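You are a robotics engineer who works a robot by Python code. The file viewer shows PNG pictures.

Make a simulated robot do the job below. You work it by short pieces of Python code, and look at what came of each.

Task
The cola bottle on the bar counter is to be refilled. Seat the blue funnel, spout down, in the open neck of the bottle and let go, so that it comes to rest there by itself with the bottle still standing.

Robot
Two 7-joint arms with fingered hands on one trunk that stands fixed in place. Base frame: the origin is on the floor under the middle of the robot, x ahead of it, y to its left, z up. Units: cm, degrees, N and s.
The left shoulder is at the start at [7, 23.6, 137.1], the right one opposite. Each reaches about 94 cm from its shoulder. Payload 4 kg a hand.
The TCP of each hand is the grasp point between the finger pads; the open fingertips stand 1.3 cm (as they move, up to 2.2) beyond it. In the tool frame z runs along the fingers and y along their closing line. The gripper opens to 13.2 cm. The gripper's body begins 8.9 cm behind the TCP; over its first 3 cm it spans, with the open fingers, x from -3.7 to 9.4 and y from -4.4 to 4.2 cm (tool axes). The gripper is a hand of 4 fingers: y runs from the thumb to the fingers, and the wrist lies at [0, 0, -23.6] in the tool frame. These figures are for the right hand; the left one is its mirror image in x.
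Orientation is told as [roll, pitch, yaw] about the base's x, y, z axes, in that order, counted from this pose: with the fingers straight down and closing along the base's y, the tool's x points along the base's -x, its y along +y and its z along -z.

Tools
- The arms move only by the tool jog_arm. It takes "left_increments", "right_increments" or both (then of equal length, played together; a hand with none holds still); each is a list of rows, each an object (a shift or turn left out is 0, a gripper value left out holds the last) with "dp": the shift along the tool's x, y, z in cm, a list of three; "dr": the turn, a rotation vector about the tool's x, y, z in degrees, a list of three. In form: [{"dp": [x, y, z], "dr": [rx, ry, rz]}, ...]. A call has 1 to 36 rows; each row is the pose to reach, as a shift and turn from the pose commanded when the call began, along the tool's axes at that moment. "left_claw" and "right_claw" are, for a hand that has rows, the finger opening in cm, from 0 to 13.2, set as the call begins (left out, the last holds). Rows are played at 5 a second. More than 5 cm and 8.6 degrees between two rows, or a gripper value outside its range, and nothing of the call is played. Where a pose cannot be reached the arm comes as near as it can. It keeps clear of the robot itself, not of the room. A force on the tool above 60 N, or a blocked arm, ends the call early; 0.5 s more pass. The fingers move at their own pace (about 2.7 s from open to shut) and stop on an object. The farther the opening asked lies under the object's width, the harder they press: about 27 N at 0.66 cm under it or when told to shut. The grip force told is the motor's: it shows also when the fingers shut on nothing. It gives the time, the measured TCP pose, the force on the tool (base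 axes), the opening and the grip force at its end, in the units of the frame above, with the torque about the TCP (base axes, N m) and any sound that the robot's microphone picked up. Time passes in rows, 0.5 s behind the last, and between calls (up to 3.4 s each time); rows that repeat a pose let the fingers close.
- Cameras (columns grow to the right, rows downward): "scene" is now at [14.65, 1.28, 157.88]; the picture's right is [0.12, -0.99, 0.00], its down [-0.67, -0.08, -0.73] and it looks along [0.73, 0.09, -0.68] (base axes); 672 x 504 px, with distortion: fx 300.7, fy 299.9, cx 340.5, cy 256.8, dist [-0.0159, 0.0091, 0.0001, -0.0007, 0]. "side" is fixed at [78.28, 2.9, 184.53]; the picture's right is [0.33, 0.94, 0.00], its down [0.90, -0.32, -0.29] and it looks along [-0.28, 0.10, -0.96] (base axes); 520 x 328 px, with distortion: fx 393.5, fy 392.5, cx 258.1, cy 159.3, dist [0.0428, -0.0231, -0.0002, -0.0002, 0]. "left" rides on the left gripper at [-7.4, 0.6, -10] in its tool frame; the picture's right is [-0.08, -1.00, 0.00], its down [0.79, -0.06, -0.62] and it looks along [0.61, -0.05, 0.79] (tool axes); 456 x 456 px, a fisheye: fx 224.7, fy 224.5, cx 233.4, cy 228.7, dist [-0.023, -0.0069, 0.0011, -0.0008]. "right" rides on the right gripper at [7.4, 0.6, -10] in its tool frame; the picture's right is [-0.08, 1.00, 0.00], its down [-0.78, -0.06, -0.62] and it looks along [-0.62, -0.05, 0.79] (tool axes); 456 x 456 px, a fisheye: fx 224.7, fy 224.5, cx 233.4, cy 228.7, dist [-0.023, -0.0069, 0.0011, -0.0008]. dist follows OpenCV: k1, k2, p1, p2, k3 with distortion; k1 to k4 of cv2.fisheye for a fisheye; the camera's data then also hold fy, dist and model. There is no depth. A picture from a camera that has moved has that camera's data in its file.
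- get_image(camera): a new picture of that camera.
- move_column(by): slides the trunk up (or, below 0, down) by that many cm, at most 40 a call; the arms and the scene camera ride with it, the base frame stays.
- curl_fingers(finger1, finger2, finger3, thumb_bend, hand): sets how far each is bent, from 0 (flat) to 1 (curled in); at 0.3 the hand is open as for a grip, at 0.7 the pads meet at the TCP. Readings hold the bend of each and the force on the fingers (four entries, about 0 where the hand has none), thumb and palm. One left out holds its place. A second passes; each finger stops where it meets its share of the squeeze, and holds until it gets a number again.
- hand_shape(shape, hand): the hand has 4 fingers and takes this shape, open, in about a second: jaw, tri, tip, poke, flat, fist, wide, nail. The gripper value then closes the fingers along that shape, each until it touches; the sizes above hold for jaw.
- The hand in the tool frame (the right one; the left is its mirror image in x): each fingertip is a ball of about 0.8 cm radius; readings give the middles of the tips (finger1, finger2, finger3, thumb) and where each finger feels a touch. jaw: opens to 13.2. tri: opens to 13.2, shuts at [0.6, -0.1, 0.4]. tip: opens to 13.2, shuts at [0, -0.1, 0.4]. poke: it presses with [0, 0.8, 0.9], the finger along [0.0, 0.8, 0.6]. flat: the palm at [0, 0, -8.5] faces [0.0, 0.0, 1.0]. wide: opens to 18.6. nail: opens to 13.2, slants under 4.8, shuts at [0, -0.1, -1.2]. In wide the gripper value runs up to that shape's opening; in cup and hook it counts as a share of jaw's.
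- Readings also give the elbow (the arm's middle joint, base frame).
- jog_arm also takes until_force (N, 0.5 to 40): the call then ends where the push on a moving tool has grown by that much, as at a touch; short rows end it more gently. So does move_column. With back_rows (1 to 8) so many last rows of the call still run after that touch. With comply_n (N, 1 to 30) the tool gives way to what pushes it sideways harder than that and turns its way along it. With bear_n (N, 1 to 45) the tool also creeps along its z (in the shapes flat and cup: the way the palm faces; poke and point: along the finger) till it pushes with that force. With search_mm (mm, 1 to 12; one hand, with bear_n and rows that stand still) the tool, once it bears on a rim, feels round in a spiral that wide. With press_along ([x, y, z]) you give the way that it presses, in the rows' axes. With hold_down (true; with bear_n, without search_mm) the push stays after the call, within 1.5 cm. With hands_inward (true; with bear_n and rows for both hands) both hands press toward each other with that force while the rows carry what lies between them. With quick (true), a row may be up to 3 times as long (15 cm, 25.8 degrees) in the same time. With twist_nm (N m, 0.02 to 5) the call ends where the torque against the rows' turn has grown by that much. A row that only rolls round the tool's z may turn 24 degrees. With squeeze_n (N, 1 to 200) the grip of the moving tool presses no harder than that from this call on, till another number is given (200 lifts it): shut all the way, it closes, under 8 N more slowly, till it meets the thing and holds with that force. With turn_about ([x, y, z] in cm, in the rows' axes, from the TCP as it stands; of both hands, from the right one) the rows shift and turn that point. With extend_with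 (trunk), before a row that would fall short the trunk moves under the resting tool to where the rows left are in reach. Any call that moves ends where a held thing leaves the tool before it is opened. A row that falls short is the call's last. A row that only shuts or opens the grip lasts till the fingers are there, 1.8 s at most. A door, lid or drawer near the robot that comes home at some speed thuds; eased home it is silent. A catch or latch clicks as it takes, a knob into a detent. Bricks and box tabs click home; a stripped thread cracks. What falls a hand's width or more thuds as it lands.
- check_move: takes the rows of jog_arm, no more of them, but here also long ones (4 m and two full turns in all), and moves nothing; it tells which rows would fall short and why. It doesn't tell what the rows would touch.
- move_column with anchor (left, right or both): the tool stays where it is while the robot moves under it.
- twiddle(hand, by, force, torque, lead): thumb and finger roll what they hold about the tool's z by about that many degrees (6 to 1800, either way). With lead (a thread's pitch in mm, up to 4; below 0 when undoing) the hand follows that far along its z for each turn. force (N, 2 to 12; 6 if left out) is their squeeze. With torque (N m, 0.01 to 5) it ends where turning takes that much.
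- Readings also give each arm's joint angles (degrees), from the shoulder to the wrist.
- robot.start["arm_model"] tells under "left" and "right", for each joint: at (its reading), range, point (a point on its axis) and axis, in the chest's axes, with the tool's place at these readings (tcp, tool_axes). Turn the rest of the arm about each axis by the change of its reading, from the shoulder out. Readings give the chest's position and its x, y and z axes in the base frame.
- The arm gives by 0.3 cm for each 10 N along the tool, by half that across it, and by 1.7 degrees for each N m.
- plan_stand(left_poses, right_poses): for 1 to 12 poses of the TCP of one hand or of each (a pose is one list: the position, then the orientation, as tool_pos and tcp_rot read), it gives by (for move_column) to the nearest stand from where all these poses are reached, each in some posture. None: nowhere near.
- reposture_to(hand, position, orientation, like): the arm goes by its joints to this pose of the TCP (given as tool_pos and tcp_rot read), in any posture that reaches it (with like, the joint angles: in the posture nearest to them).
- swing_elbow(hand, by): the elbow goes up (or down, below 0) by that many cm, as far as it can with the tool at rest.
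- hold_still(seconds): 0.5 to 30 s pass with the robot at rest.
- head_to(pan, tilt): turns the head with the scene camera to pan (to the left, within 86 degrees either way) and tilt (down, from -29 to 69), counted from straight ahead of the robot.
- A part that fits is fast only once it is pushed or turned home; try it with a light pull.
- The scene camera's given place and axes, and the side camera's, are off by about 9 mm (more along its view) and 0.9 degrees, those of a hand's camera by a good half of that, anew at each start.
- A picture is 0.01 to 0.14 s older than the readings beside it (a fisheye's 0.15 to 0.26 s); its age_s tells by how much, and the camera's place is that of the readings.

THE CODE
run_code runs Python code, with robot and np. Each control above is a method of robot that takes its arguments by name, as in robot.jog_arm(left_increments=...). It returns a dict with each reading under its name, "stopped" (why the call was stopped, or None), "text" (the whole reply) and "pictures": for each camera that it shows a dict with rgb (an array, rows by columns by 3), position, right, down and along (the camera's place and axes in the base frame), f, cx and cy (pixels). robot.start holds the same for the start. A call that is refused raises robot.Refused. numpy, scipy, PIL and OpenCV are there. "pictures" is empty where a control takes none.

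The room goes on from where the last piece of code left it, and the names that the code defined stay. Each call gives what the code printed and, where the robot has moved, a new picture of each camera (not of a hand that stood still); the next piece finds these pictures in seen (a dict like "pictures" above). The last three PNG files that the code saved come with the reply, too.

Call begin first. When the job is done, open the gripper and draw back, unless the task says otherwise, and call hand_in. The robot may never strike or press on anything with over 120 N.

Request:
begin()

```text
The code runs in /workdir/runs/start0.
t: 0.0
left_tool_pos: [41.37, 36.2, 118.52]
left_tcp_rot: [-0.1, 0.2, 0.0]
left_ft_force: [0.5, -0.4, 0.5]
left_moment: [0.01, 0.0, 0.02]
left_opening: 13.16
left_gripper_force: 0.0
left_shape: jaw
left_bend: [0.3, 0.3, 0.3, 0.3]
left_finger forces: [0.0, 0.0, 0.0, 0.0, 0.0, 0.1]
left_fingertips: [[-2.34, 7.34, 0.53], [0.04, 7.4, 0.51], [2.34, 7.38, 0.5], [-0.04, -7.62, 0.35]]
left_joint angles: [-15.6, 131.3, 17.1, 125.8, -62.0, 29.2, -124.6]
left_elbow: [16.57, 48.91, 159.12]
right_tool_pos: [40.21, -8.35, 117.93]
right_tcp_rot: [0.0, 0.1, 0.0]
right_ft_force: [-0.3, -0.7, 0.8]
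right_moment: [0.02, -0.04, 0.0]
right_opening: 13.18
right_gripper_force: 0.2
right_shape: jaw
right_bend: [0.3, 0.3, 0.3, 0.3]
right_finger forces: [0.1, 0.1, 0.1, 0.0, 0.0, 0.0]
right_fingertips: [[2.28, 7.45, 0.53], [0.05, 7.39, 0.48], [-2.35, 7.4, 0.49], [0.03, -7.47, 0.37]]
right_joint angles: [115.1, 27.7, -94.0, 124.4, -83.6, 22.6, 97.2]
right_elbow: [36.04, -36.9, 150.57]
trunk travel left (down, up): [-85.0, 9.0]
chest position: [0.44, 0.15, 137.04]
chest axes: [[1.0, 0.0, -0.0029], [0.0, 1.0, -0.0009], [0.0029, 0.0009, 1.0]]
head pan, tilt: [7.0, 42.6]
at 0 s; pictures: scene, right, left, side
```

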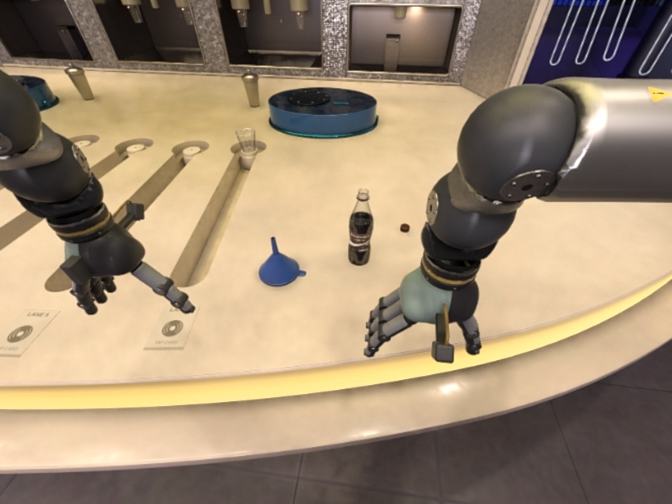

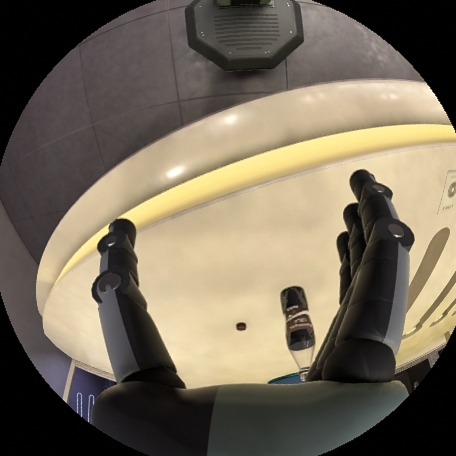

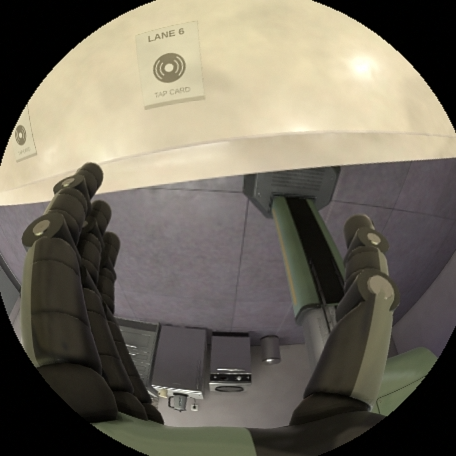

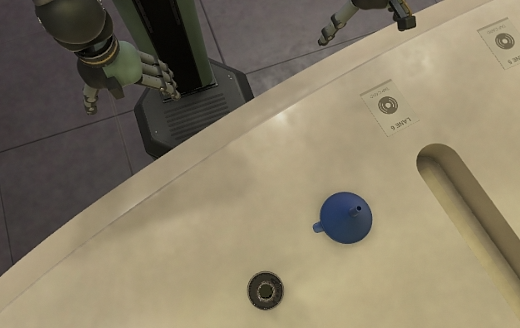

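```python
import numpy as np, cv2, json
from PIL import Image
S=robot.start
print(S.keys())
for k,v in S['pictures'].items():
    print(k,{a:(b if a!='rgb' else b.shape) for a,b in v.items()})
print(json.dumps(S['arm_model'],default=str))
def crop(pic,x0,y0,x1,y1,s,name):
    im=Image.fromarray(np.asarray(pic['rgb']).astype(np.uint8)).crop((x0,y0,x1,y1)).resize(((x1-x0)*s,(y1-y0)*s),Image.BICUBIC)
    im.save(name)
crop(S['pictures']['scene'],240,170,420,300,6,'a.png')
crop(S['pictures']['side'],230,170,400,320,6,'b.png')
```

```text
dict_keys(['stopped', 'text', 't', 'left_tool_pos', 'left_tcp_rot', 'left_ft_force', 'left_moment', 'left_opening', 'left_gripper_force', 'left_shape', 'left_bend', 'left_finger forces', 'left_fingertips', 'left_joint angles', 'left_elbow', 'right_tool_pos', 'right_tcp_rot', 'right_ft_force', 'right_moment', 'right_opening', 'right_gripper_force', 'right_shape', 'right_bend', 'right_finger forces', 'right_fingertips', 'right_joint angles', 'right_elbow', 'trunk travel left (down, up)', 'chest position', 'chest axes', 'head pan, tilt', 'pictures', 'arm_model'])
scene {'position': array([ 14.65,   1.28, 157.88]), 'right': array([ 1.224e-01, -9.925e-01,  6.000e-04]), 'down': array([-0.6743, -0.0836, -0.7337]), 'along': array([ 0.7282,  0.0894, -0.6795]), 'f': 300.7, 'cx': 340.5, 'cy': 256.8, 'fy': 299.9, 'dist': array([-0.0159,  0.0091,  0.0001, -0.0007,  0.    ]), 'model': 'radial', 'age_s': 0.041, 'rgb': (504, 672, 3)}
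right {'position': array([ 32.86,  -7.69, 128.12]), 'right': array([ 0.0792,  0.9969, -0.0017]), 'down': array([ 0.7853, -0.0613,  0.6161]), 'along': array([ 0.614 , -0.0501, -0.7877]), 'f': 224.7, 'cx': 233.4, 'cy': 228.7, 'fy': 224.5, 'dist': array([-0.023 , -0.0069,  0.0011, -0.0008]), 'model': 'fisheye', 'age_s': 0.173, 'rgb': (456, 456, 3)}
left {'position': array([ 48.78,  36.69, 128.3 ]), 'right': array([ 0.078 , -0.9969,  0.0016]), 'down': array([-0.7844, -0.0603,  0.6173]), 'along': array([-0.6153, -0.0495, -0.7867]), 'f': 224.7, 'cx': 233.4, 'cy': 228.7, 'fy': 224.5, 'dist': array([-0.023 , -0.0069,  0.0011, -0.0008]), 'model': 'fisheye', 'age_s': 0.22, 'rgb': (456, 456, 3)}
side {'position': array([ 78.28,   2.9 , 184.53]), 'right': array([0.3324, 0.9431, 0.    ]), 'down': array([ 0.9016, -0.3178, -0.2934]), 'along': array([-0.2767,  0.0975, -0.956 ]), 'f': 393.5, 'cx': 258.1, 'cy': 159.3, 'fy': 392.5, 'dist': array([ 0.0428, -0.0231, -0.0002, -0.0002,  0.    ]), 'model': 'radial', 'age_s': 0.08, 'rgb': (328, 520, 3)}
{"left": {"at": [-15.6, 131.32, 17.06, 125.81, -61.99, 29.21, -124.62], "range": [[-66.0, 170.0], [-23.0, 147.0], [-147.0, 147.0], [2.0, 144.0], [-84.0, 84.0], [-115.0, 115.0], [-172.0, 172.0]], "point": [[6.6, 16.1, 0.06], [6.6, 23.42, 0.07], [8.43, 31.24, 6.71], [15.78, 48.88, 22.07], [37.41, 33.74, 12.21], [40.6, 35.92, 5.38], [40.63, 35.92, -0.12]], "axis": [[0.0, -1.0, -0.0009], [0.964, 0.0003, -0.2661], [-0.1757, -0.7505, -0.6371], [0.0917, 0.6319, -0.7696], [-0.7159, -0.4953, -0.492], [-0.568, 0.823, -0.0021], [-0.0049, -0.0008, 1.0]], "slides": [false, false, false, false, false, false, false], "tcp": [40.72, 35.94, -18.26], "tool_axes": [[-1.0, 0.0001, -0.0049], [0.0001, 1.0, 0.0008], [0.0049, 0.0008, -1.0]]}, "right": {"at": [115.12, 27.66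, -93.97, 124.4, -83.65, 22.58, 97.24], "range": [[-66.0, 170.0], [-23.0, 147.0], [-147.0, 147.0], [2.0, 144.0], [-84.0, 84.0], [-115.0, 115.0], [-172.0, 172.0]], "point": [[6.6, -16.35, 0.03], [6.6, -23.68, 0.03], [14.94, -28.52, 3.96], [35.82, -37.05, 13.58], [36.38, -8.9, 11.96], [39.41, -8.51, 4.73], [39.43, -8.51, -0.77]], "axis": [[0.0, -1.0, -0.0009], [0.4271, 0.0008, -0.9042], [0.8008, -0.4646, 0.3778], [-0.397, 0.0604, 0.9158], [0.9141, 0.1157, 0.3886], [-0.1259, 0.992, 0.0008], [0.005, 0.0014, -1.0]], "slides": [false, false, false, false, false, false, false], "tcp": [39.52, -8.48, -18.9], "tool_axes": [[-1.0, 0.0, -0.005], [0.0, 1.0, 0.0014], [0.005, 0.0014, -1.0]]}}
at 0 s; pictures: a.png, b.png
```

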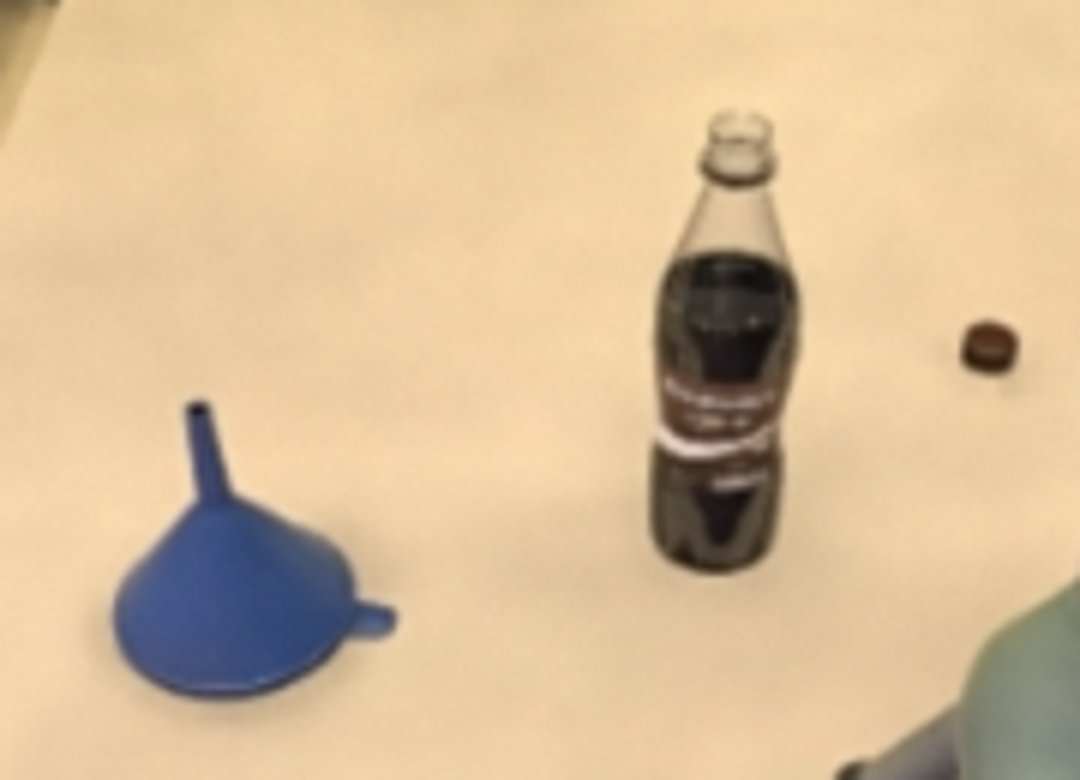

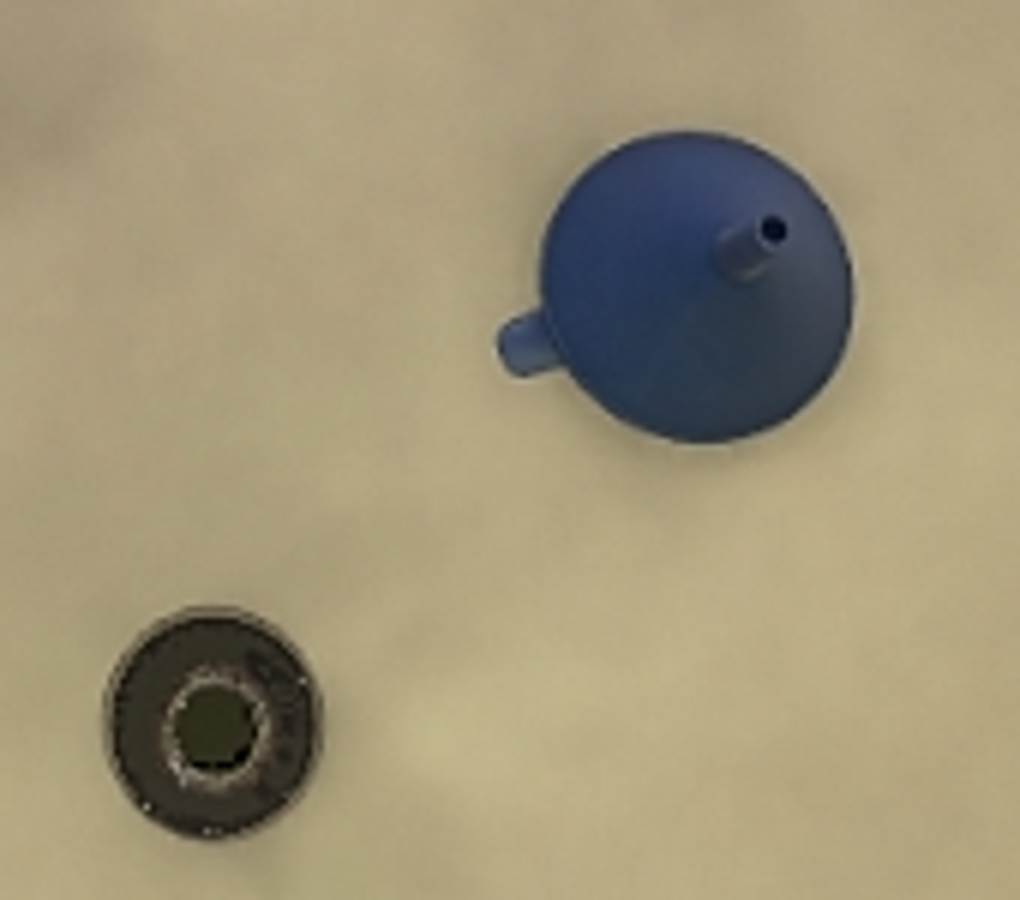

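```python
from scipy.spatial.transform import Rotation as Rot
def Kof(p): return np.array([[p['f'],0,p['cx']],[0,p['fy'],p['cy']],[0,0,1.]])
def Rof(p): return np.array([p['right'],p['down'],p['along']]).T
def ray(p,u,v):
    pts=np.array([[[u,v]]],float)
    if p['model']=='fisheye': n=cv2.fisheye.undistortPoints(pts,Kof(p),np.array(p['dist'],float))
    else: n=cv2.undistortPoints(pts,Kof(p),np.array(p['dist'],float))
    d=Rof(p)@np.array([n[0,0,0],n[0,0,1],1]); return np.array(p['position'],float),d/np.linalg.norm(d)
def proj(p,X):
    X=np.atleast_2d(np.array(X,float)); Xc=(X-p['position'])@Rof(p)
    if p['model']=='fisheye':
        r=np.hypot(Xc[:,0],Xc[:,1]); th=np.arctan2(r,Xc[:,2]); k=p['dist']
        td=th*(1+k[0]*th**2+k[1]*th**4+k[2]*th**6+k[3]*th**8)
        return np.c_[p['f']*td*Xc[:,0]/np.maximum(r,1e-9)+p['cx'],p['fy']*td*Xc[:,1]/np.maximum(r,1e-9)+p['cy']]
    return cv2.projectPoints(Xc,np.zeros(3),np.zeros(3),Kof(p),np.array(p['dist'],float))[0][:,0]
def tri(rs):
    A=np.zeros((3,3));b=np.zeros(3)
    for o,d in rs:
        M=np.eye(3)-np.outer(d,d);A+=M;b+=M@o
    X=np.linalg.solve(A,b)
    return X,[round(float(np.linalg.norm(np.cross(X-o,d))),2) for o,d in rs]
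def onz(r,z): o,d=r; return o+d*(z-o[2])/d[2]
np.set_printoptions(precision=2,suppress=True,linewidth=150)
P0=S['pictures']; sc=P0['scene']; sd=P0['side']
def c(x0,y0,s,u,v): return (x0+(u+.5)/s-.5,y0+(v+.5)/s-.5)
a=lambda u,v: ray(sc,*c(240,170,6,u,v)); b=lambda u,v: ray(sd,*c(230,170,6,u,v))
print('tip',tri([a(198,408),b(772,229)]))
print('tab',tri([a(396,621),b(498,350)]))
print('mouth',tri([a(741,128),b(217,728)]))
print('rimc',tri([a(235,605),b(697,287)]))
print('cap',tri([a(990,345),ray(P0['right'],241,326)]))
```

```text
tip (array([ 72.06,  25.73, 109.03]), [0.17, 0.17])
tab (array([71.89, 18.03, 97.08]), [0.16, 0.16])
mouth (array([ 80.17,   3.61, 119.55]), [0.12, 0.12])
rimc (array([72.14, 25.87, 96.91]), [0.16, 0.16])
cap (array([103.45, -10.9 ,  92.2 ]), [0.18, 0.18])
at 0 s; pictures: none, as the robot has not moved
```

```python
for uv in [(100,383),(200,377),(336,364),(500,338),(336,438),(200,462)]:
    print(uv,onz(ray(sc,*uv),96.7))
print('edge tri', onz(ray(sd,300,100),96.7), onz(ray(sd,200,160),96.7))
print('glass',onz(ray(sc,247,153),96.7))
R0=np.diag([-1.,1,-1])
def Rm(rpy): return Rot.from_euler('xyz',rpy,degrees=True).as_matrix()@R0
def rpy(R): return Rot.from_matrix(R@R0.T).as_euler('xyz',degrees=True)
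last=S
def pose(h,r=None):
    r=r or last
    return np.array(r[h+'_tool_pos'],float),Rm(r[h+'_tcp_rot'])
def rows_to(p0,R0_,p1,R1,sp=3.0,sr=6.0,n=None):
    dp=R0_.T@(np.array(p1)-p0); dr=Rot.from_matrix(R0_.T@R1).as_rotvec(degrees=True)
    n=n or int(max(1,np.ceil(np.linalg.norm(dp)/sp),np.ceil(np.linalg.norm(dr)/sr)))
    return [{'dp':(dp*(i+1)/n).tolist(),'dr':(dr*(i+1)/n).tolist()} for i in range(n)]
def Rside(tilt,yaw,roll=0):
    return Rm([0,-90+tilt,yaw])@Rot.from_euler('z',roll,degrees=True).as_matrix()
AM=S['arm_model']
def fk(h,q,chest=None):
    m=AM[h]; T=np.eye(4); pts=[]
    for i in range(7):
        p=np.array(m['point'][i]); ax=np.array(m['axis'][i]); ax=ax/np.linalg.norm(ax)
        pts.append(T[:3,:3]@p+T[:3,3])
        Ri=Rot.from_rotvec(ax*np.radians(q[i]-m['at'][i])).as_matrix()
        Ti=np.eye(4);Ti[:3,:3]=Ri;Ti[:3,3]=p-Ri@p; T=T@Ti
    C=np.array(last['chest axes']).T; o=np.array(last['chest position'])
    return C@(T[:3,:3]@np.array(m['tcp'])+T[:3,3])+o, C@T[:3,:3]@np.array(m['tool_axes']).T, np.array(pts)@C.T+o
print(fk('left',S['left_joint angles']))
p,R=pose('left')
rw=rows_to(p,R,[58,25.8,114],Rside(15,0))
print(len(rw)); r=robot.check_move(left_increments=rw); print(r['text'])
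```

```text
(100, 383) [35.93 53.9  96.7 ]
(200, 377) [39.72 33.98 96.7 ]
(336, 364) [46.14  6.1  96.7 ]
(500, 338) [ 57.11 -30.94  96.7 ]
(336, 438) [31.9   4.18 96.7 ]
(200, 462) [25.32 26.99 96.7 ]
edge tri [41.93 26.57 96.7 ] [48.52 -0.97 96.7 ]
glass [147.66  62.84  96.7 ]
(array([ 41.13,  36.06, 118.64]), array([[-1., -0.,  0.],
       [-0.,  1., -0.],
       [-0., -0., -1.]]), array([[  7.04,  16.25, 137.07],
       [  7.04,  23.57, 137.07],
       [  8.89,  31.4 , 143.69],
       [ 16.28,  49.06, 159.01],
       [ 37.89,  33.9 , 149.13],
       [ 41.06,  36.07, 142.28],
       [ 41.08,  36.06, 136.78]]))
13
left hand would fall short: row 13 (row 13: joint 2, 7 at its end (1 is at the shoulder); short by 1.4 cm and 6.0 degrees; another posture of the arm reaches the last pose; with extend_with the robot looks for a place from which the rows are in reach)
left fingertips at the last pose, as now bent (base frame): [[59.0, 33.1, 116.2], [58.4, 33.1, 114.0], [57.8, 33.1, 111.7], [58.3, 18.1, 114.0]]
at 0 s; pictures: scene, side
```

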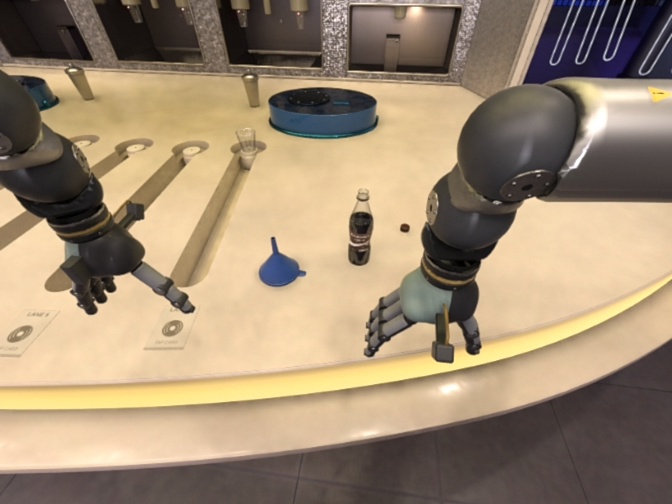

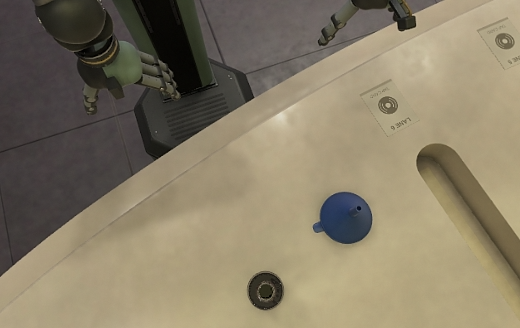

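```python
from scipy.optimize import least_squares
def ik(h,p,R,q0,w=0.003):
    rg=np.array(AM[h]['range']); q0=np.clip(np.array(q0,float),rg[:,0]+1,rg[:,1]-1)
    def f(q):
        pp,RR,_=fk(h,q)
        return np.r_[pp-p,Rot.from_matrix(RR.T@R).as_rotvec(degrees=True)*0.5,w*(q-q0)]
    s=least_squares(f,q0,bounds=(rg[:,0],rg[:,1]))
    return s.x,np.linalg.norm(s.fun[:6])
rng=np.random.default_rng(0)
def sols(h,p,R,n=25):
    rg=np.array(AM[h]['range']); out=[]
    for i in range(n):
        q,e=ik(h,np.array(p,float),R,rng.uniform(rg[:,0],rg[:,1]),0.0005)
        if e<0.1:
            m=np.min(np.minimum(q-rg[:,0],rg[:,1]-q)); out.append((m,q))
    out.sort(key=lambda t:-t[0])
    for m,q in out[:8]: print(round(m),q.round(0),'elbow',fk(h,q)[2][3],'wrist',fk(h,q)[2][5])
print('grasp'); sols('left',[72.1,25.8,104.5],Rside(12,-10))
print('insert'); sols('left',[80.2,3.6,121],Rside(-12,-25,180))
```

```text
grasp
46 [  7.  23.  -8.  98.  -9. -22. 116.] elbow [ 14.27  36.58 105.53] wrist [ 49.33  29.81 109.41]
13 [ 52.  56. -89.  97.  28. -27. 159.] elbow [ 24.44  50.53 123.4 ] wrist [ 49.32  29.81 109.41]
0 [  75.   53. -122.   96.   37.  -33.  172.] elbow [ 29.08  49.54 129.57] wrist [ 49.33  29.81 109.41]
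0 [ 19. -23.  43.  96. -43. -37.  71.] elbow [ 20.08  11.97 106.87] wrist [ 49.33  29.81 109.42]
0 [ 19. -23.  43.  96. -43. -37.  71.] elbow [ 20.08  11.97 106.87] wrist [ 49.33  29.8  109.42]
insert
51 [ 53.  28. -73.  81.  30. -11. -35.] elbow [ 33.37  37.09 118.62] wrist [ 59.24  13.37 116.08]
44 [ 66.  29. -95.  79.  40. -18. -23.] elbow [ 36.05  37.78 123.91] wrist [ 59.24  13.38 116.08]
44 [ 67.  29. -96.  79.  40. -18. -22.] elbow [ 36.15  37.76 124.13] wrist [ 59.24  13.38 116.08]
38 [ 34.  15. -36.  83.   6.  -5. -61.] elbow [ 28.21  30.58 110.26] wrist [ 59.24  13.37 116.08]
33 [ 31.  10. -28.  83.  -0.  -4. -68.] elbow [ 27.19  28.12 108.97] wrist [ 59.24  13.37 116.08]
33 [  77.   27. -114.   78.   47.  -25.  -11.] elbow [ 38.21  36.84 128.79] wrist [ 59.25  13.38 116.08]
11 [  89.   21. -136.   76.   54.  -35.    2.] elbow [ 40.2   33.97 134.18] wrist [ 59.25  13.38 116.08]
0 [  94.   16. -147.   76.   57.  -42.   10.] elbow [ 40.98  31.58 136.88] wrist [ 59.25  13.38 116.08]
at 0 s; pictures: none, as the robot has not moved
```

```python
def show(r,hs=('left',)):
    global last
    last=r
    print('t',r['t'],'stopped',r['stopped'])
    for h in hs:
        for k in ['tool_pos','tcp_rot','ft_force','moment','opening','gripper_force','shape','bend','finger forces','fingertips','joint angles','elbow']:
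            print(' ',h,k,r.get(h+'_'+k))
    known=('left_','right_','t:','trunk','chest','head')
    ex=[l for l in r['text'].split('\n') if not l.startswith(known) or 'touch' in l]
    if ex: print('\n'.join(ex))
Rt=Rside(12,-10); pt=np.array([54,36,126.])
q,e=ik('left',pt,Rt,[25,38,-40,110,5,-20,130]); print(q,e,fk('left',q)[2])
q0=np.array(S['left_joint angles'])
for s in np.linspace(0,1,9):
    pp,RR,pts=fk('left',q0+(q-q0)*s); print(pp,pts[3],pts[5])
r=robot.reposture_to(hand='left',position=pt.tolist(),orientation=rpy(Rt).tolist(),like=q.tolist()); show(r)
```

```text
[-18.03  47.88  37.66 139.84 -44.87 -26.75 168.39] 0.005158209994390584 [[  7.04  16.25 137.07]
 [  7.04  23.57 137.07]
 [  4.88  31.3  130.43]
 [  2.63  50.62 115.5 ]
 [ 24.93  44.63 131.66]
 [ 31.23  40.01 130.9 ]
 [ 36.53  39.07 129.77]]
[ 41.13  36.06 118.64] [ 16.28  49.06 159.01] [ 41.06  36.07 142.28]
[ 43.36  33.59 117.33] [ 15.02  52.84 154.28] [ 40.15  36.84 140.53]
[ 45.7   31.23 117.09] [ 13.53  55.7  148.98] [ 39.16  37.45 138.94]
[ 48.04  29.39 117.84] [ 11.86  57.55 143.3 ] [ 38.08  37.98 137.48]
[ 50.23  28.41 119.37] [ 10.05  58.32 137.41] [ 36.92  38.45 136.13]
[ 52.1   28.56 121.37] [  8.17  57.98 131.5 ] [ 35.66  38.9  134.84]
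[ 53.48  29.95 123.42] [  6.26  56.55 125.76] [ 34.29  39.32 133.57]
[ 54.16  32.5  125.1 ] [  4.4   54.08 120.37] [ 32.82  39.7  132.27]
[ 54.  36. 126.] [  2.63  50.62 115.5 ] [ 31.23  40.01 130.9 ]
t 7.2 stopped None
  left tool_pos [54.04, 35.92, 125.99]
  left tcp_rot [-0.9, -78.0, -9.2]
  left ft_force [-0.4, 0.3, -0.1]
  left moment [0.05, -0.04, 0.0]
  left opening 13.17
  left gripper_force 0.1
  left shape jaw
  left bend [0.3, 0.3, 0.3, 0.3]
  left finger forces [0.0, 0.0, 0.0, 0.1, 0.1, 0.0]
  left fingertips [[-2.34, 7.34, 0.53], [0.04, 7.4, 0.51], [2.34, 7.38, 0.5], [-0.04, -7.62, 0.35]]
  left joint angles [-42.9, 63.8, 45.8, 140.7, -22.3, -25.3, 172.3]
  left elbow [-0.56, 55.62, 125.92]
at 7 s; pictures: scene, left, side
```

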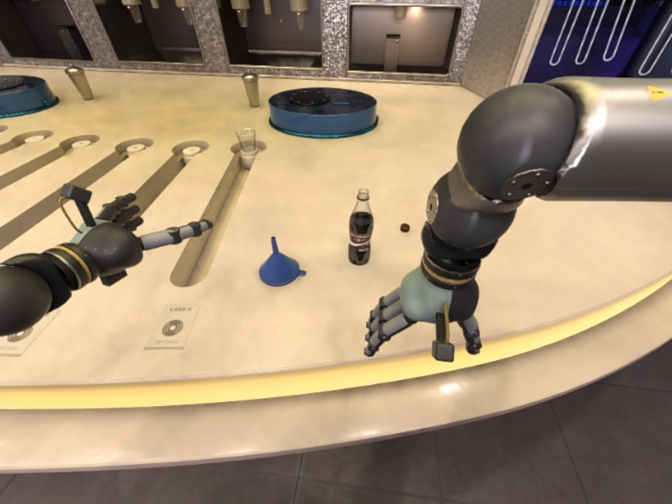

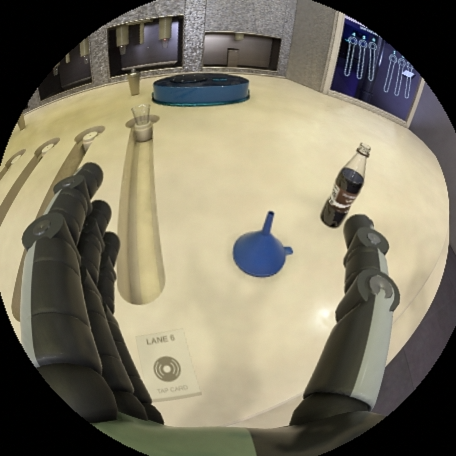

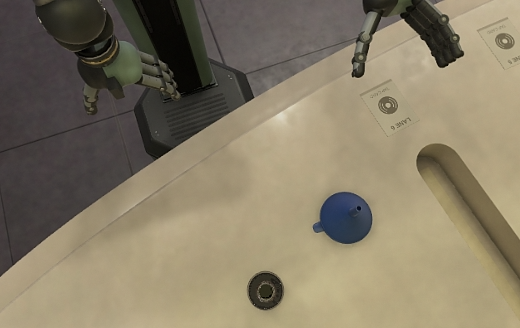

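```python
V=[dict(seen)]
r=robot.hand_shape(shape='tip',hand='left'); show(r)
Z={'dp':[0,0,0],'dr':[0,0,0]}
r=robot.jog_arm(left_increments=[Z]*10,left_claw=1.7); show(r)
crop(r['pictures']['left'],0,0,456,456,2,'a.png')
crop(r['pictures']['scene'],0,150,240,340,4,'b.png')
```

```text
t 8.1 stopped None
  left tool_pos [54.03, 35.91, 125.98]
  left tcp_rot [-0.9, -78.0, -9.2]
  left ft_force [0.4, 0.0, 0.3]
  left moment [-0.01, 0.0, -0.01]
  left opening 13.17
  left gripper_force 0.0
  left shape tip
  left bend [0.08, 0.3, 0.08, 0.26]
  left finger forces [0.1, 0.0, 0.0, 0.0, 0.0, 0.0]
  left fingertips [[-2.26, 9.48, -0.46], [0.04, 7.4, 0.51], [2.25, 9.51, -0.47], [0.01, -7.61, 0.21]]
  left joint angles [-42.9, 63.8, 45.8, 140.7, -22.3, -25.3, 172.3]
  left elbow [-0.56, 55.62, 125.92]
t 12.5 stopped None
  left tool_pos [54.03, 35.92, 125.98]
  left tcp_rot [-0.9, -78.0, -9.2]
  left ft_force [-0.3, 0.6, -0.4]
  left moment [0.0, 0.02, 0.01]
  left opening 1.68
  left gripper_force 0.1
  left shape tip
  left bend [0.01, 0.65, 0.02, 0.65]
  left finger forces [0.0, 0.0, 0.0, 0.0, 0.1, 0.1]
  left fingertips [[-2.26, 10.2, -1.16], [-0.05, 1.59, 0.49], [2.22, 10.17, -1.21], [0.02, -1.79, 0.39]]
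  left joint angles [-42.9, 63.8, 45.8, 140.7, -22.3, -25.3, 172.3]
  left elbow [-0.56, 55.62, 125.92]
left joints allow a turn about the tool's z of: [340.0, 0.0]
Traceback (most recent call last):
  File "code6", line 6, in <module>
    crop(r['pictures']['left'],0,0,456,456,2,'a.png')
         ~~~~~~~~~~~~~^^^^^^^^
KeyError: 'left'
at 13 s; pictures: scene, left, side
```

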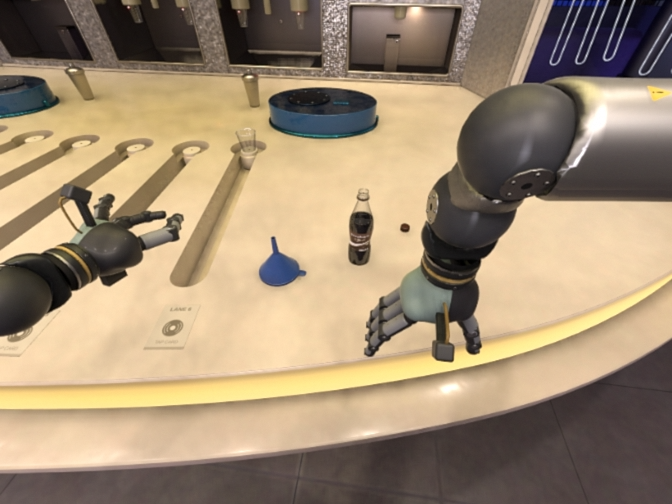

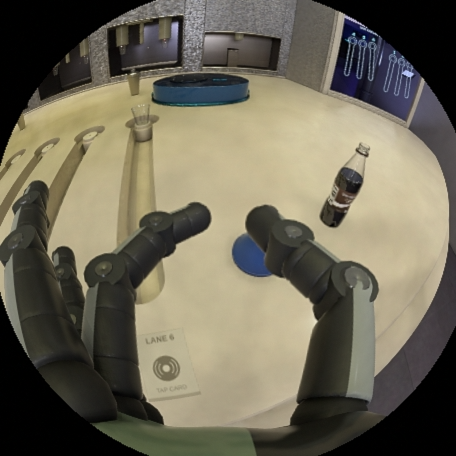

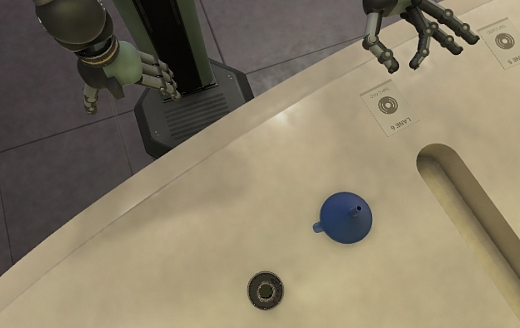

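```python
def grab(cam):
    r=robot.get_image(camera=cam); return r['pictures'][cam]
pinch_img=seen['left']; pinch_rd=last
LV=[(V[0]['left'],pose('left'))]
def go(h,p,R,sp=2.5,sr=5,hold=1,**kw):
    p0,R0_=pose(h)
    rw=rows_to(p0,R0_,p,R,sp,sr); rw=rw+[rw[-1]]*hold
    r=getattr(robot,'jog_arm')(**{h+'_increments':rw},**kw); show(r,(h,)); return r
def snap():
    robot.hold_still(seconds=0.5); p=grab('left'); LV.append((p,pose('left'))); return p
r=go('left',[62,28,117],Rside(12,-10),left_claw=7)
p=snap(); crop(p,0,0,456,456,2,'a.png')
```

```text
t 14.6 stopped None
  left tool_pos [62.08, 28.27, 117.07]
  left tcp_rot [0.7, -78.1, -10.5]
  left ft_force [-1.2, -1.1, -0.1]
  left moment [-0.02, 0.02, -0.02]
  left opening 6.99
  left gripper_force 0.0
  left shape tip
  left bend [0.01, 0.49, 0.02, 0.49]
  left finger forces [0.1, 0.0, 0.1, 0.1, 0.0, 0.0]
  left fingertips [[-2.26, 10.2, -1.16], [-0.08, 4.25, 0.45], [2.22, 10.17, -1.21], [-0.07, -4.47, 0.44]]
  left joint angles [-60.2, 117.0, 16.5, 127.5, 43.0, -41.1, 170.7]
  left elbow [23.03, 53.96, 142.76]
left joints allow a turn about the tool's z of: [350.0, 0.0]
at 15 s; pictures: scene, left, side, a.png
```

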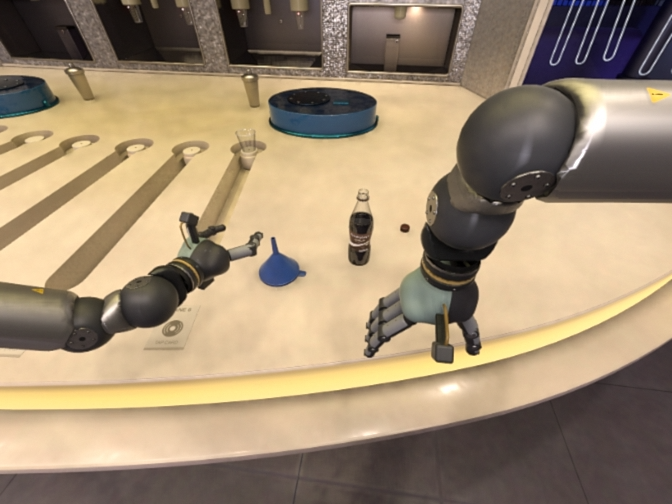

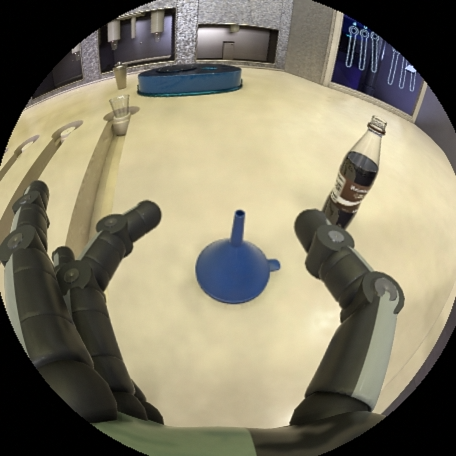

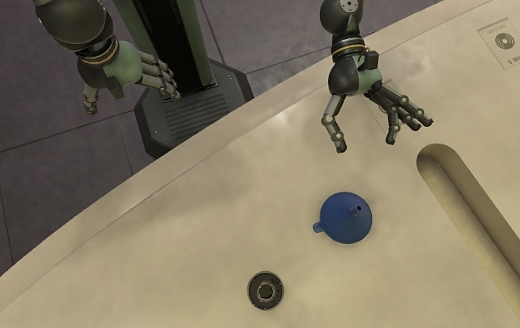

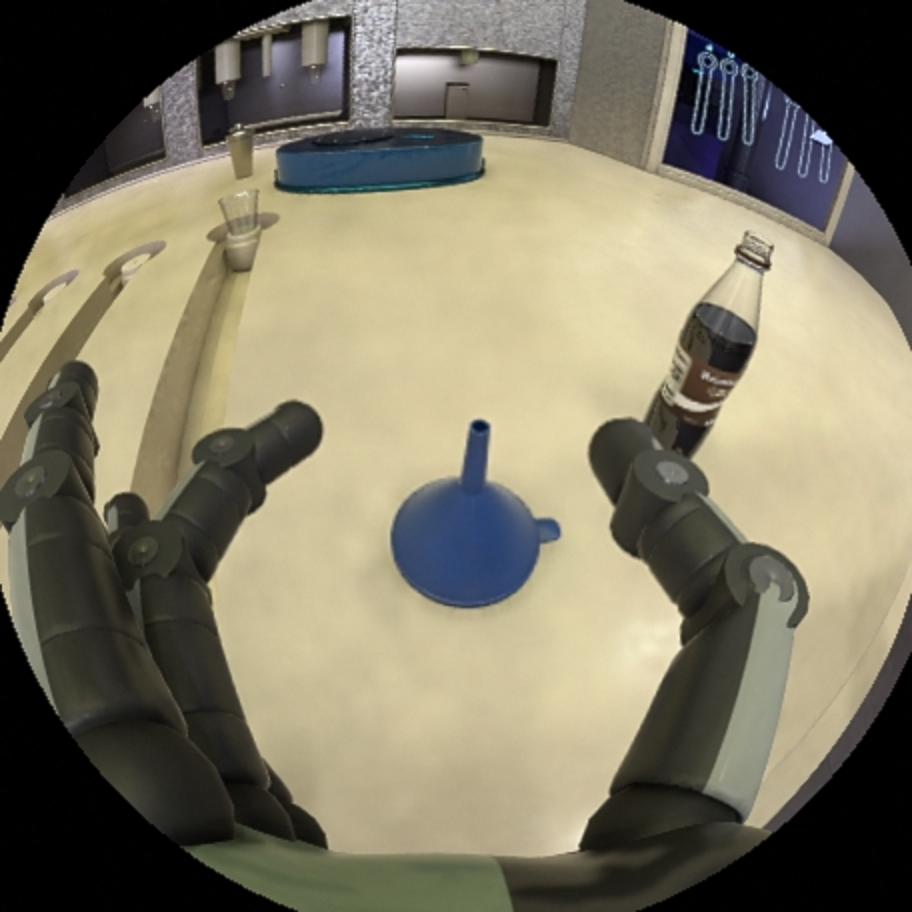

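```python
V.append(dict(seen))
crop(P0['scene'],30,180,210,330,5,'a.png')
crop(V[0]['scene'],20,170,220,320,5,'b.png')
crop(seen['scene'],110,190,310,340,5,'c.png')
```

```text
at 15 s; pictures: a.png, b.png, c.png
```

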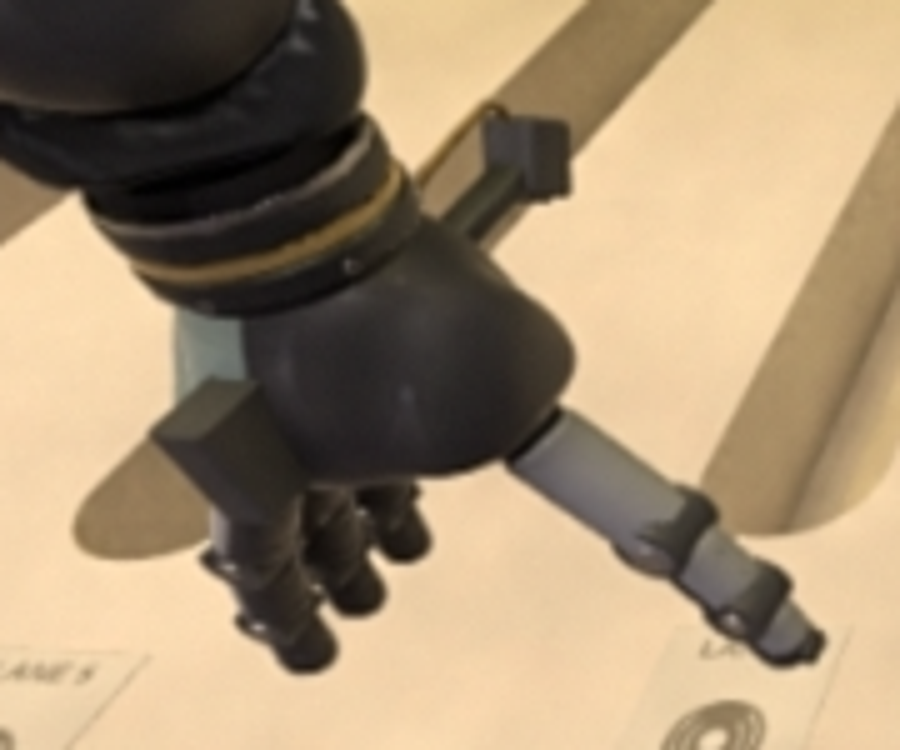

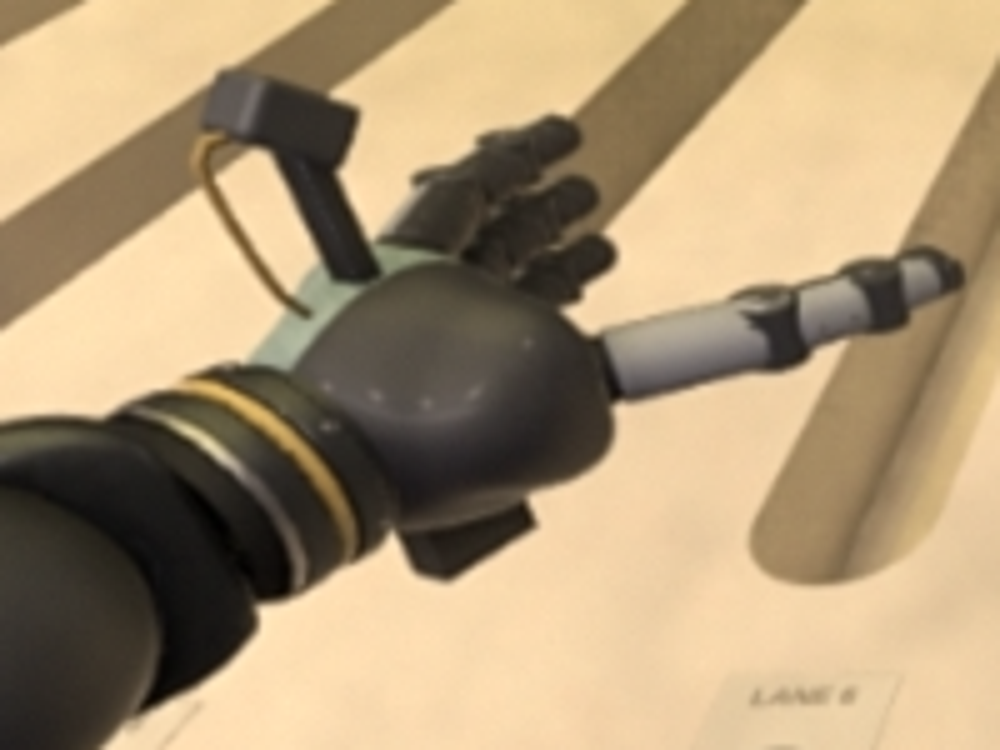

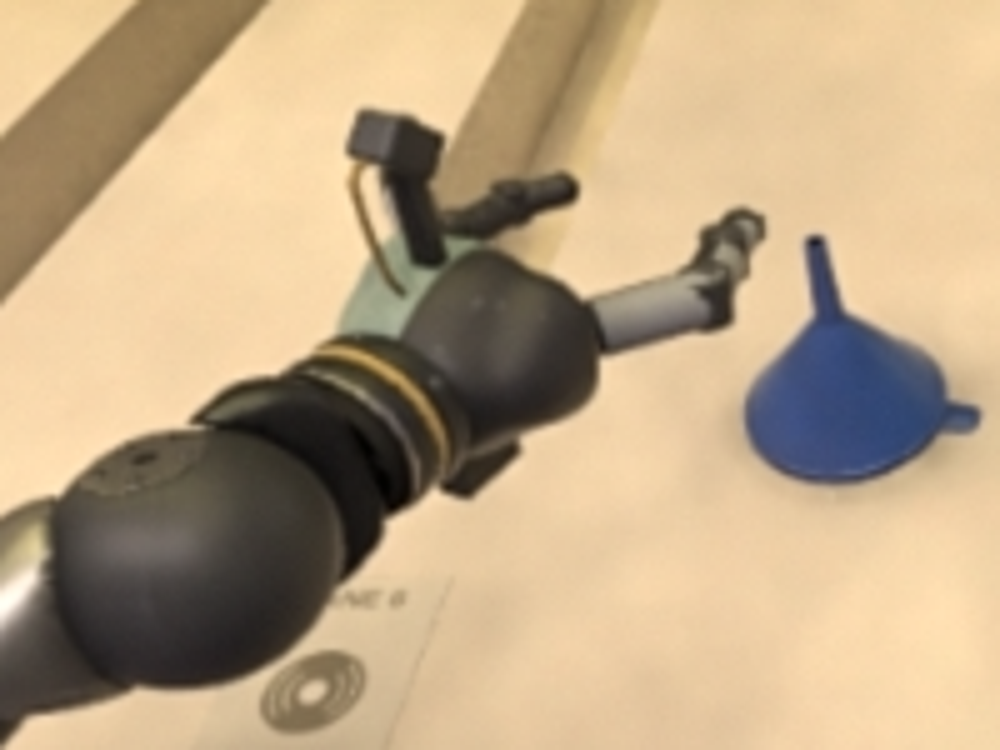

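```python
def totool(r,pr): o,d=r; p,R=pr; return R.T@(o-p),R.T@d
pr0=pose('left',S); pr1=LV[0][1]; pr2=LV[1][1]
def ony(r,y): o,d=r; return o+d*(y-o[1])/d[1]
for uv in [(152,437),(175,442),(213,377),(255,385),(240,520),(300,490)]:
    rr=totool(ray(P0['scene'],*c(30,180,5,*uv)),pr0); print('A',uv,[ony(rr,y) for y in(-1,0.6,2)])
for uv in [(445,580),(537,523),(410,565)]:
    rr=totool(ray(V[0]['scene'],*c(20,170,5,*uv)),pr1); print('B',uv,[ony(rr,y) for y in(-1,0.6,2)])
for uv in [(468,499),(523,452),(445,488)]:
    rr=totool(ray(V[1]['scene'],*c(110,190,5,*uv)),pr2); print('C',uv,[ony(rr,y) for y in(-1,0.6,2)])
crop(LV[0][0],220,130,390,290,6,'a.png')
crop(LV[1][0],185,195,295,315,8,'b.png')
crop(LV[1][0],320,100,410,230,8,'c.png')
```

```text
A (152, 437) [array([  7.07,  -1.  , -15.8 ]), array([  6.13,   0.6 , -14.7 ]), array([  5.32,   2.  , -13.73])]
A (175, 442) [array([  6.77,  -1.  , -15.35]), array([  5.83,   0.6 , -14.23]), array([  5.  ,   2.  , -13.25])]
A (213, 377) [array([  5.21,  -1.  , -15.94]), array([  4.19,   0.6 , -14.84]), array([  3.3 ,   2.  , -13.88])]
A (255, 385) [array([  4.57,  -1.  , -15.1 ]), array([  3.52,   0.6 , -13.97]), array([  2.6 ,   2.  , -12.98])]
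A (240, 520) [array([  6.84,  -1.  , -12.8 ]), array([  5.89,   0.6 , -11.55]), array([  5.07,   2.  , -10.46])]
A (300, 490) [array([  5.32,  -1.  , -12.24]), array([  4.31,   0.6 , -10.97]), array([ 3.42,  2.  , -9.86])]
B (445, 580) [array([  3.37,  -1.  , -14.9 ]), array([  4.47,   0.6 , -13.95]), array([  5.44,   2.  , -13.12])]
B (537, 523) [array([  3.33,  -1.  , -11.88]), array([  4.43,   0.6 , -10.81]), array([ 5.39,  2.  , -9.87])]
B (410, 565) [array([  2.37,  -1.  , -15.58]), array([  3.43,   0.6 , -14.66]), array([  4.36,   2.  , -13.85])]
C (468, 499) [array([  3.  ,  -1.  , -15.14]), array([  4.64,   0.6 , -13.49]), array([  6.07,   2.  , -12.05])]
C (523, 452) [array([  3.03,  -1.  , -12.02]), array([  4.67,   0.6 , -10.23]), array([ 6.11,  2.  , -8.66])]
C (445, 488) [array([  1.86,  -1.  , -16.05]), array([  3.44,   0.6 , -14.45]), array([  4.83,   2.  , -13.04])]
at 15 s; pictures: a.png, b.png, c.png
```

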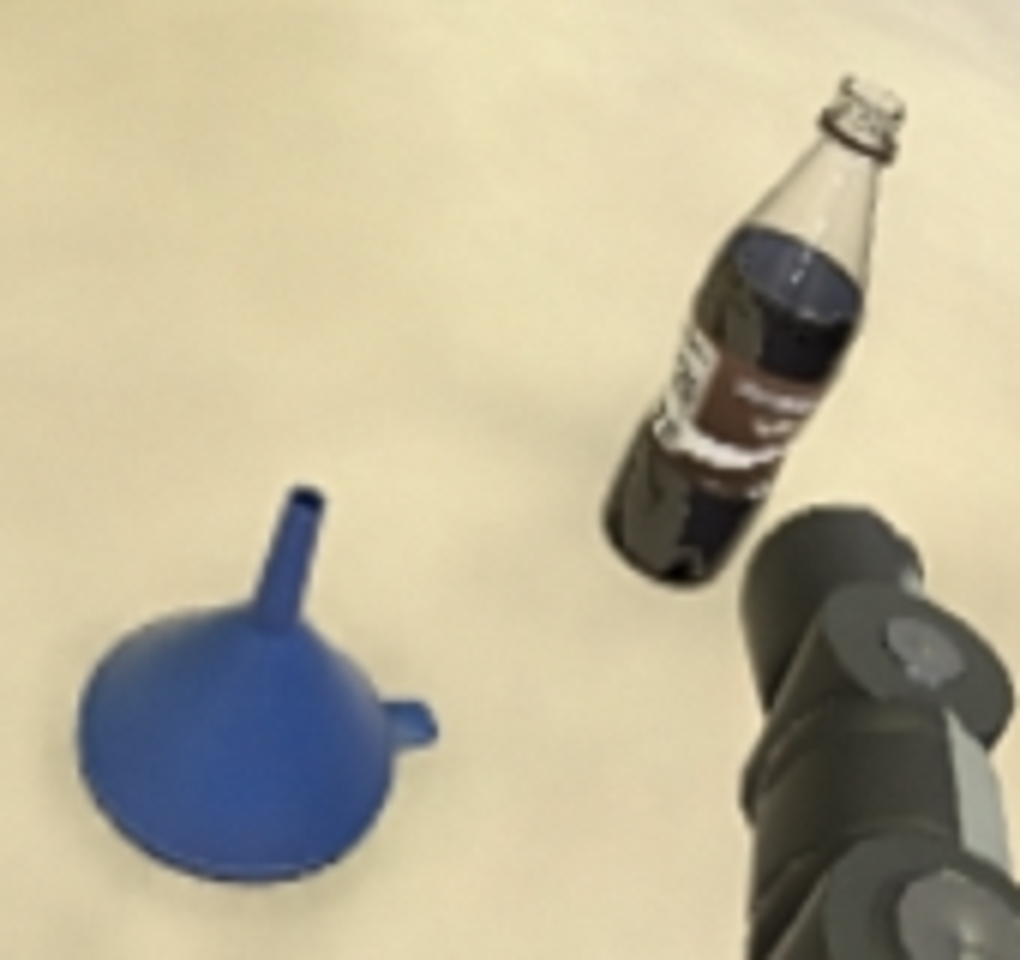

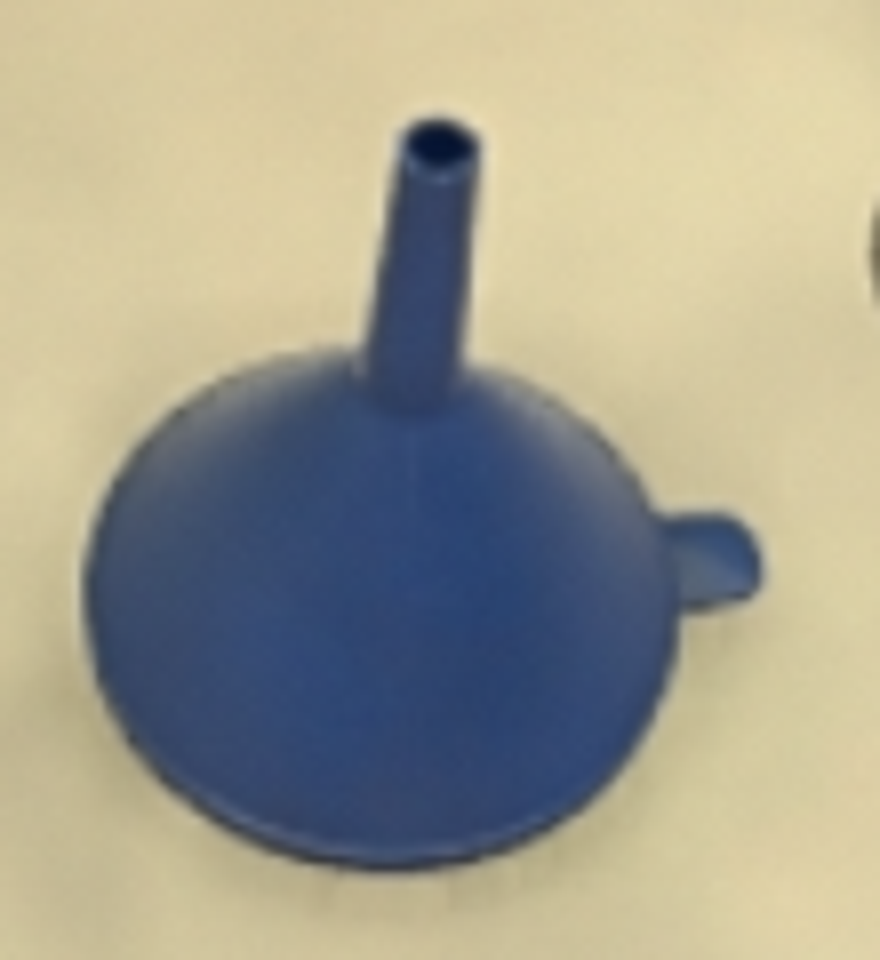

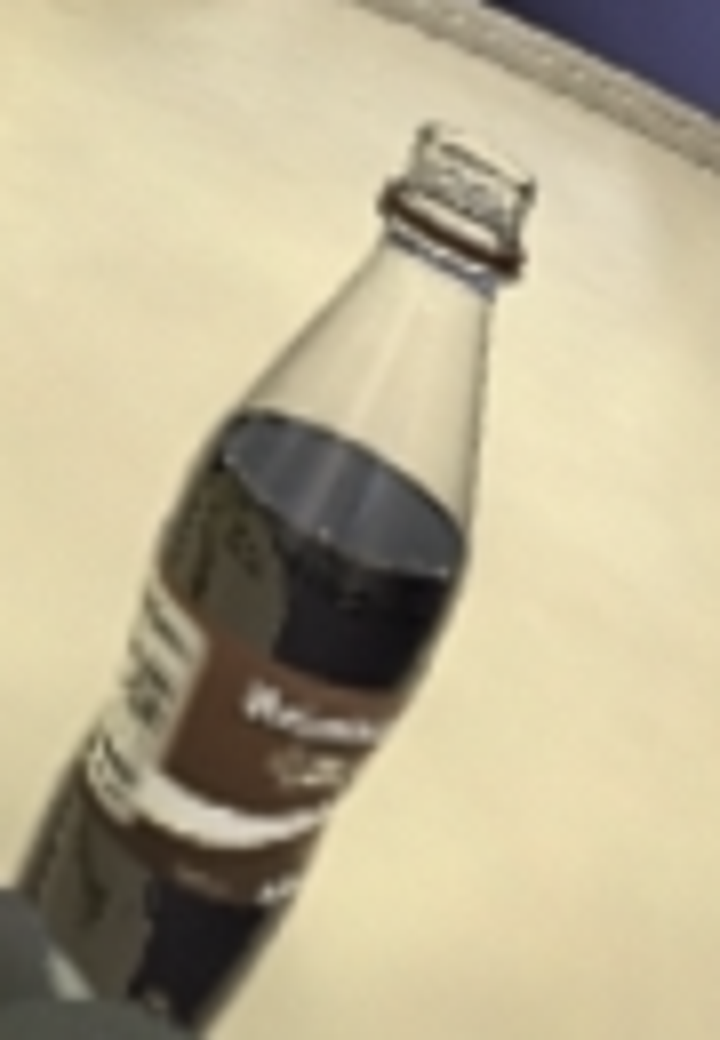

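```python
tipobs=[(sc,c(240,170,6,198,408)),(sd,c(230,170,6,772,229)),(LV[0][0],c(220,130,6,306,498)),(LV[1][0],c(185,195,8,440,147))]
print('tip',tri([ray(p,*uv) for p,uv in tipobs]))
mobs=[(sc,c(240,170,6,741,128)),(sd,c(230,170,6,217,728)),(LV[0][0],c(220,130,6,874,95)),(LV[1][0],c(320,100,8,478,155))]
print('mouth',tri([ray(p,*uv) for p,uv in mobs]))
print('neck base',tri([ray(sc,*c(240,170,6,216,500)),ray(sd,*c(230,170,6,742,254)),ray(LV[0][0],*c(220,130,6,275,615)),ray(LV[1][0],*c(185,195,8,413,380))]))
r=robot.swing_elbow(hand='left',by=-15); show(r)
```

```text
tip (array([ 71.55,  25.59, 108.37]), [0.9, 0.51, 0.75, 0.54])
mouth (array([ 79.7 ,   3.35, 119.18]), [0.67, 0.51, 0.65, 0.41])
neck base (array([ 71.42,  25.64, 103.19]), [0.86, 0.73, 0.8, 0.66])
t 16.2 stopped None
  left tool_pos [62.19, 28.1, 116.8]
  left tcp_rot [1.1, -78.0, -10.8]
  left ft_force [0.0, 0.8, -0.4]
  left moment [0.02, 0.04, -0.02]
  left opening 6.99
  left gripper_force 0.1
  left shape tip
  left bend [0.01, 0.49, 0.02, 0.49]
  left finger forces [0.1, 0.0, 0.0, 0.0, 0.1, 0.0]
  left fingertips [[-2.26, 10.2, -1.16], [-0.08, 4.25, 0.45], [2.22, 10.17, -1.21], [-0.07, -4.47, 0.44]]
  left joint angles [-64.0, 111.7, 24.7, 128.0, 37.0, -40.3, 169.0]
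  left elbow [20.53, 55.32, 140.35]
left hand out of reach, approached as far as the arm can: row 1
at 16 s; pictures: scene, side
```

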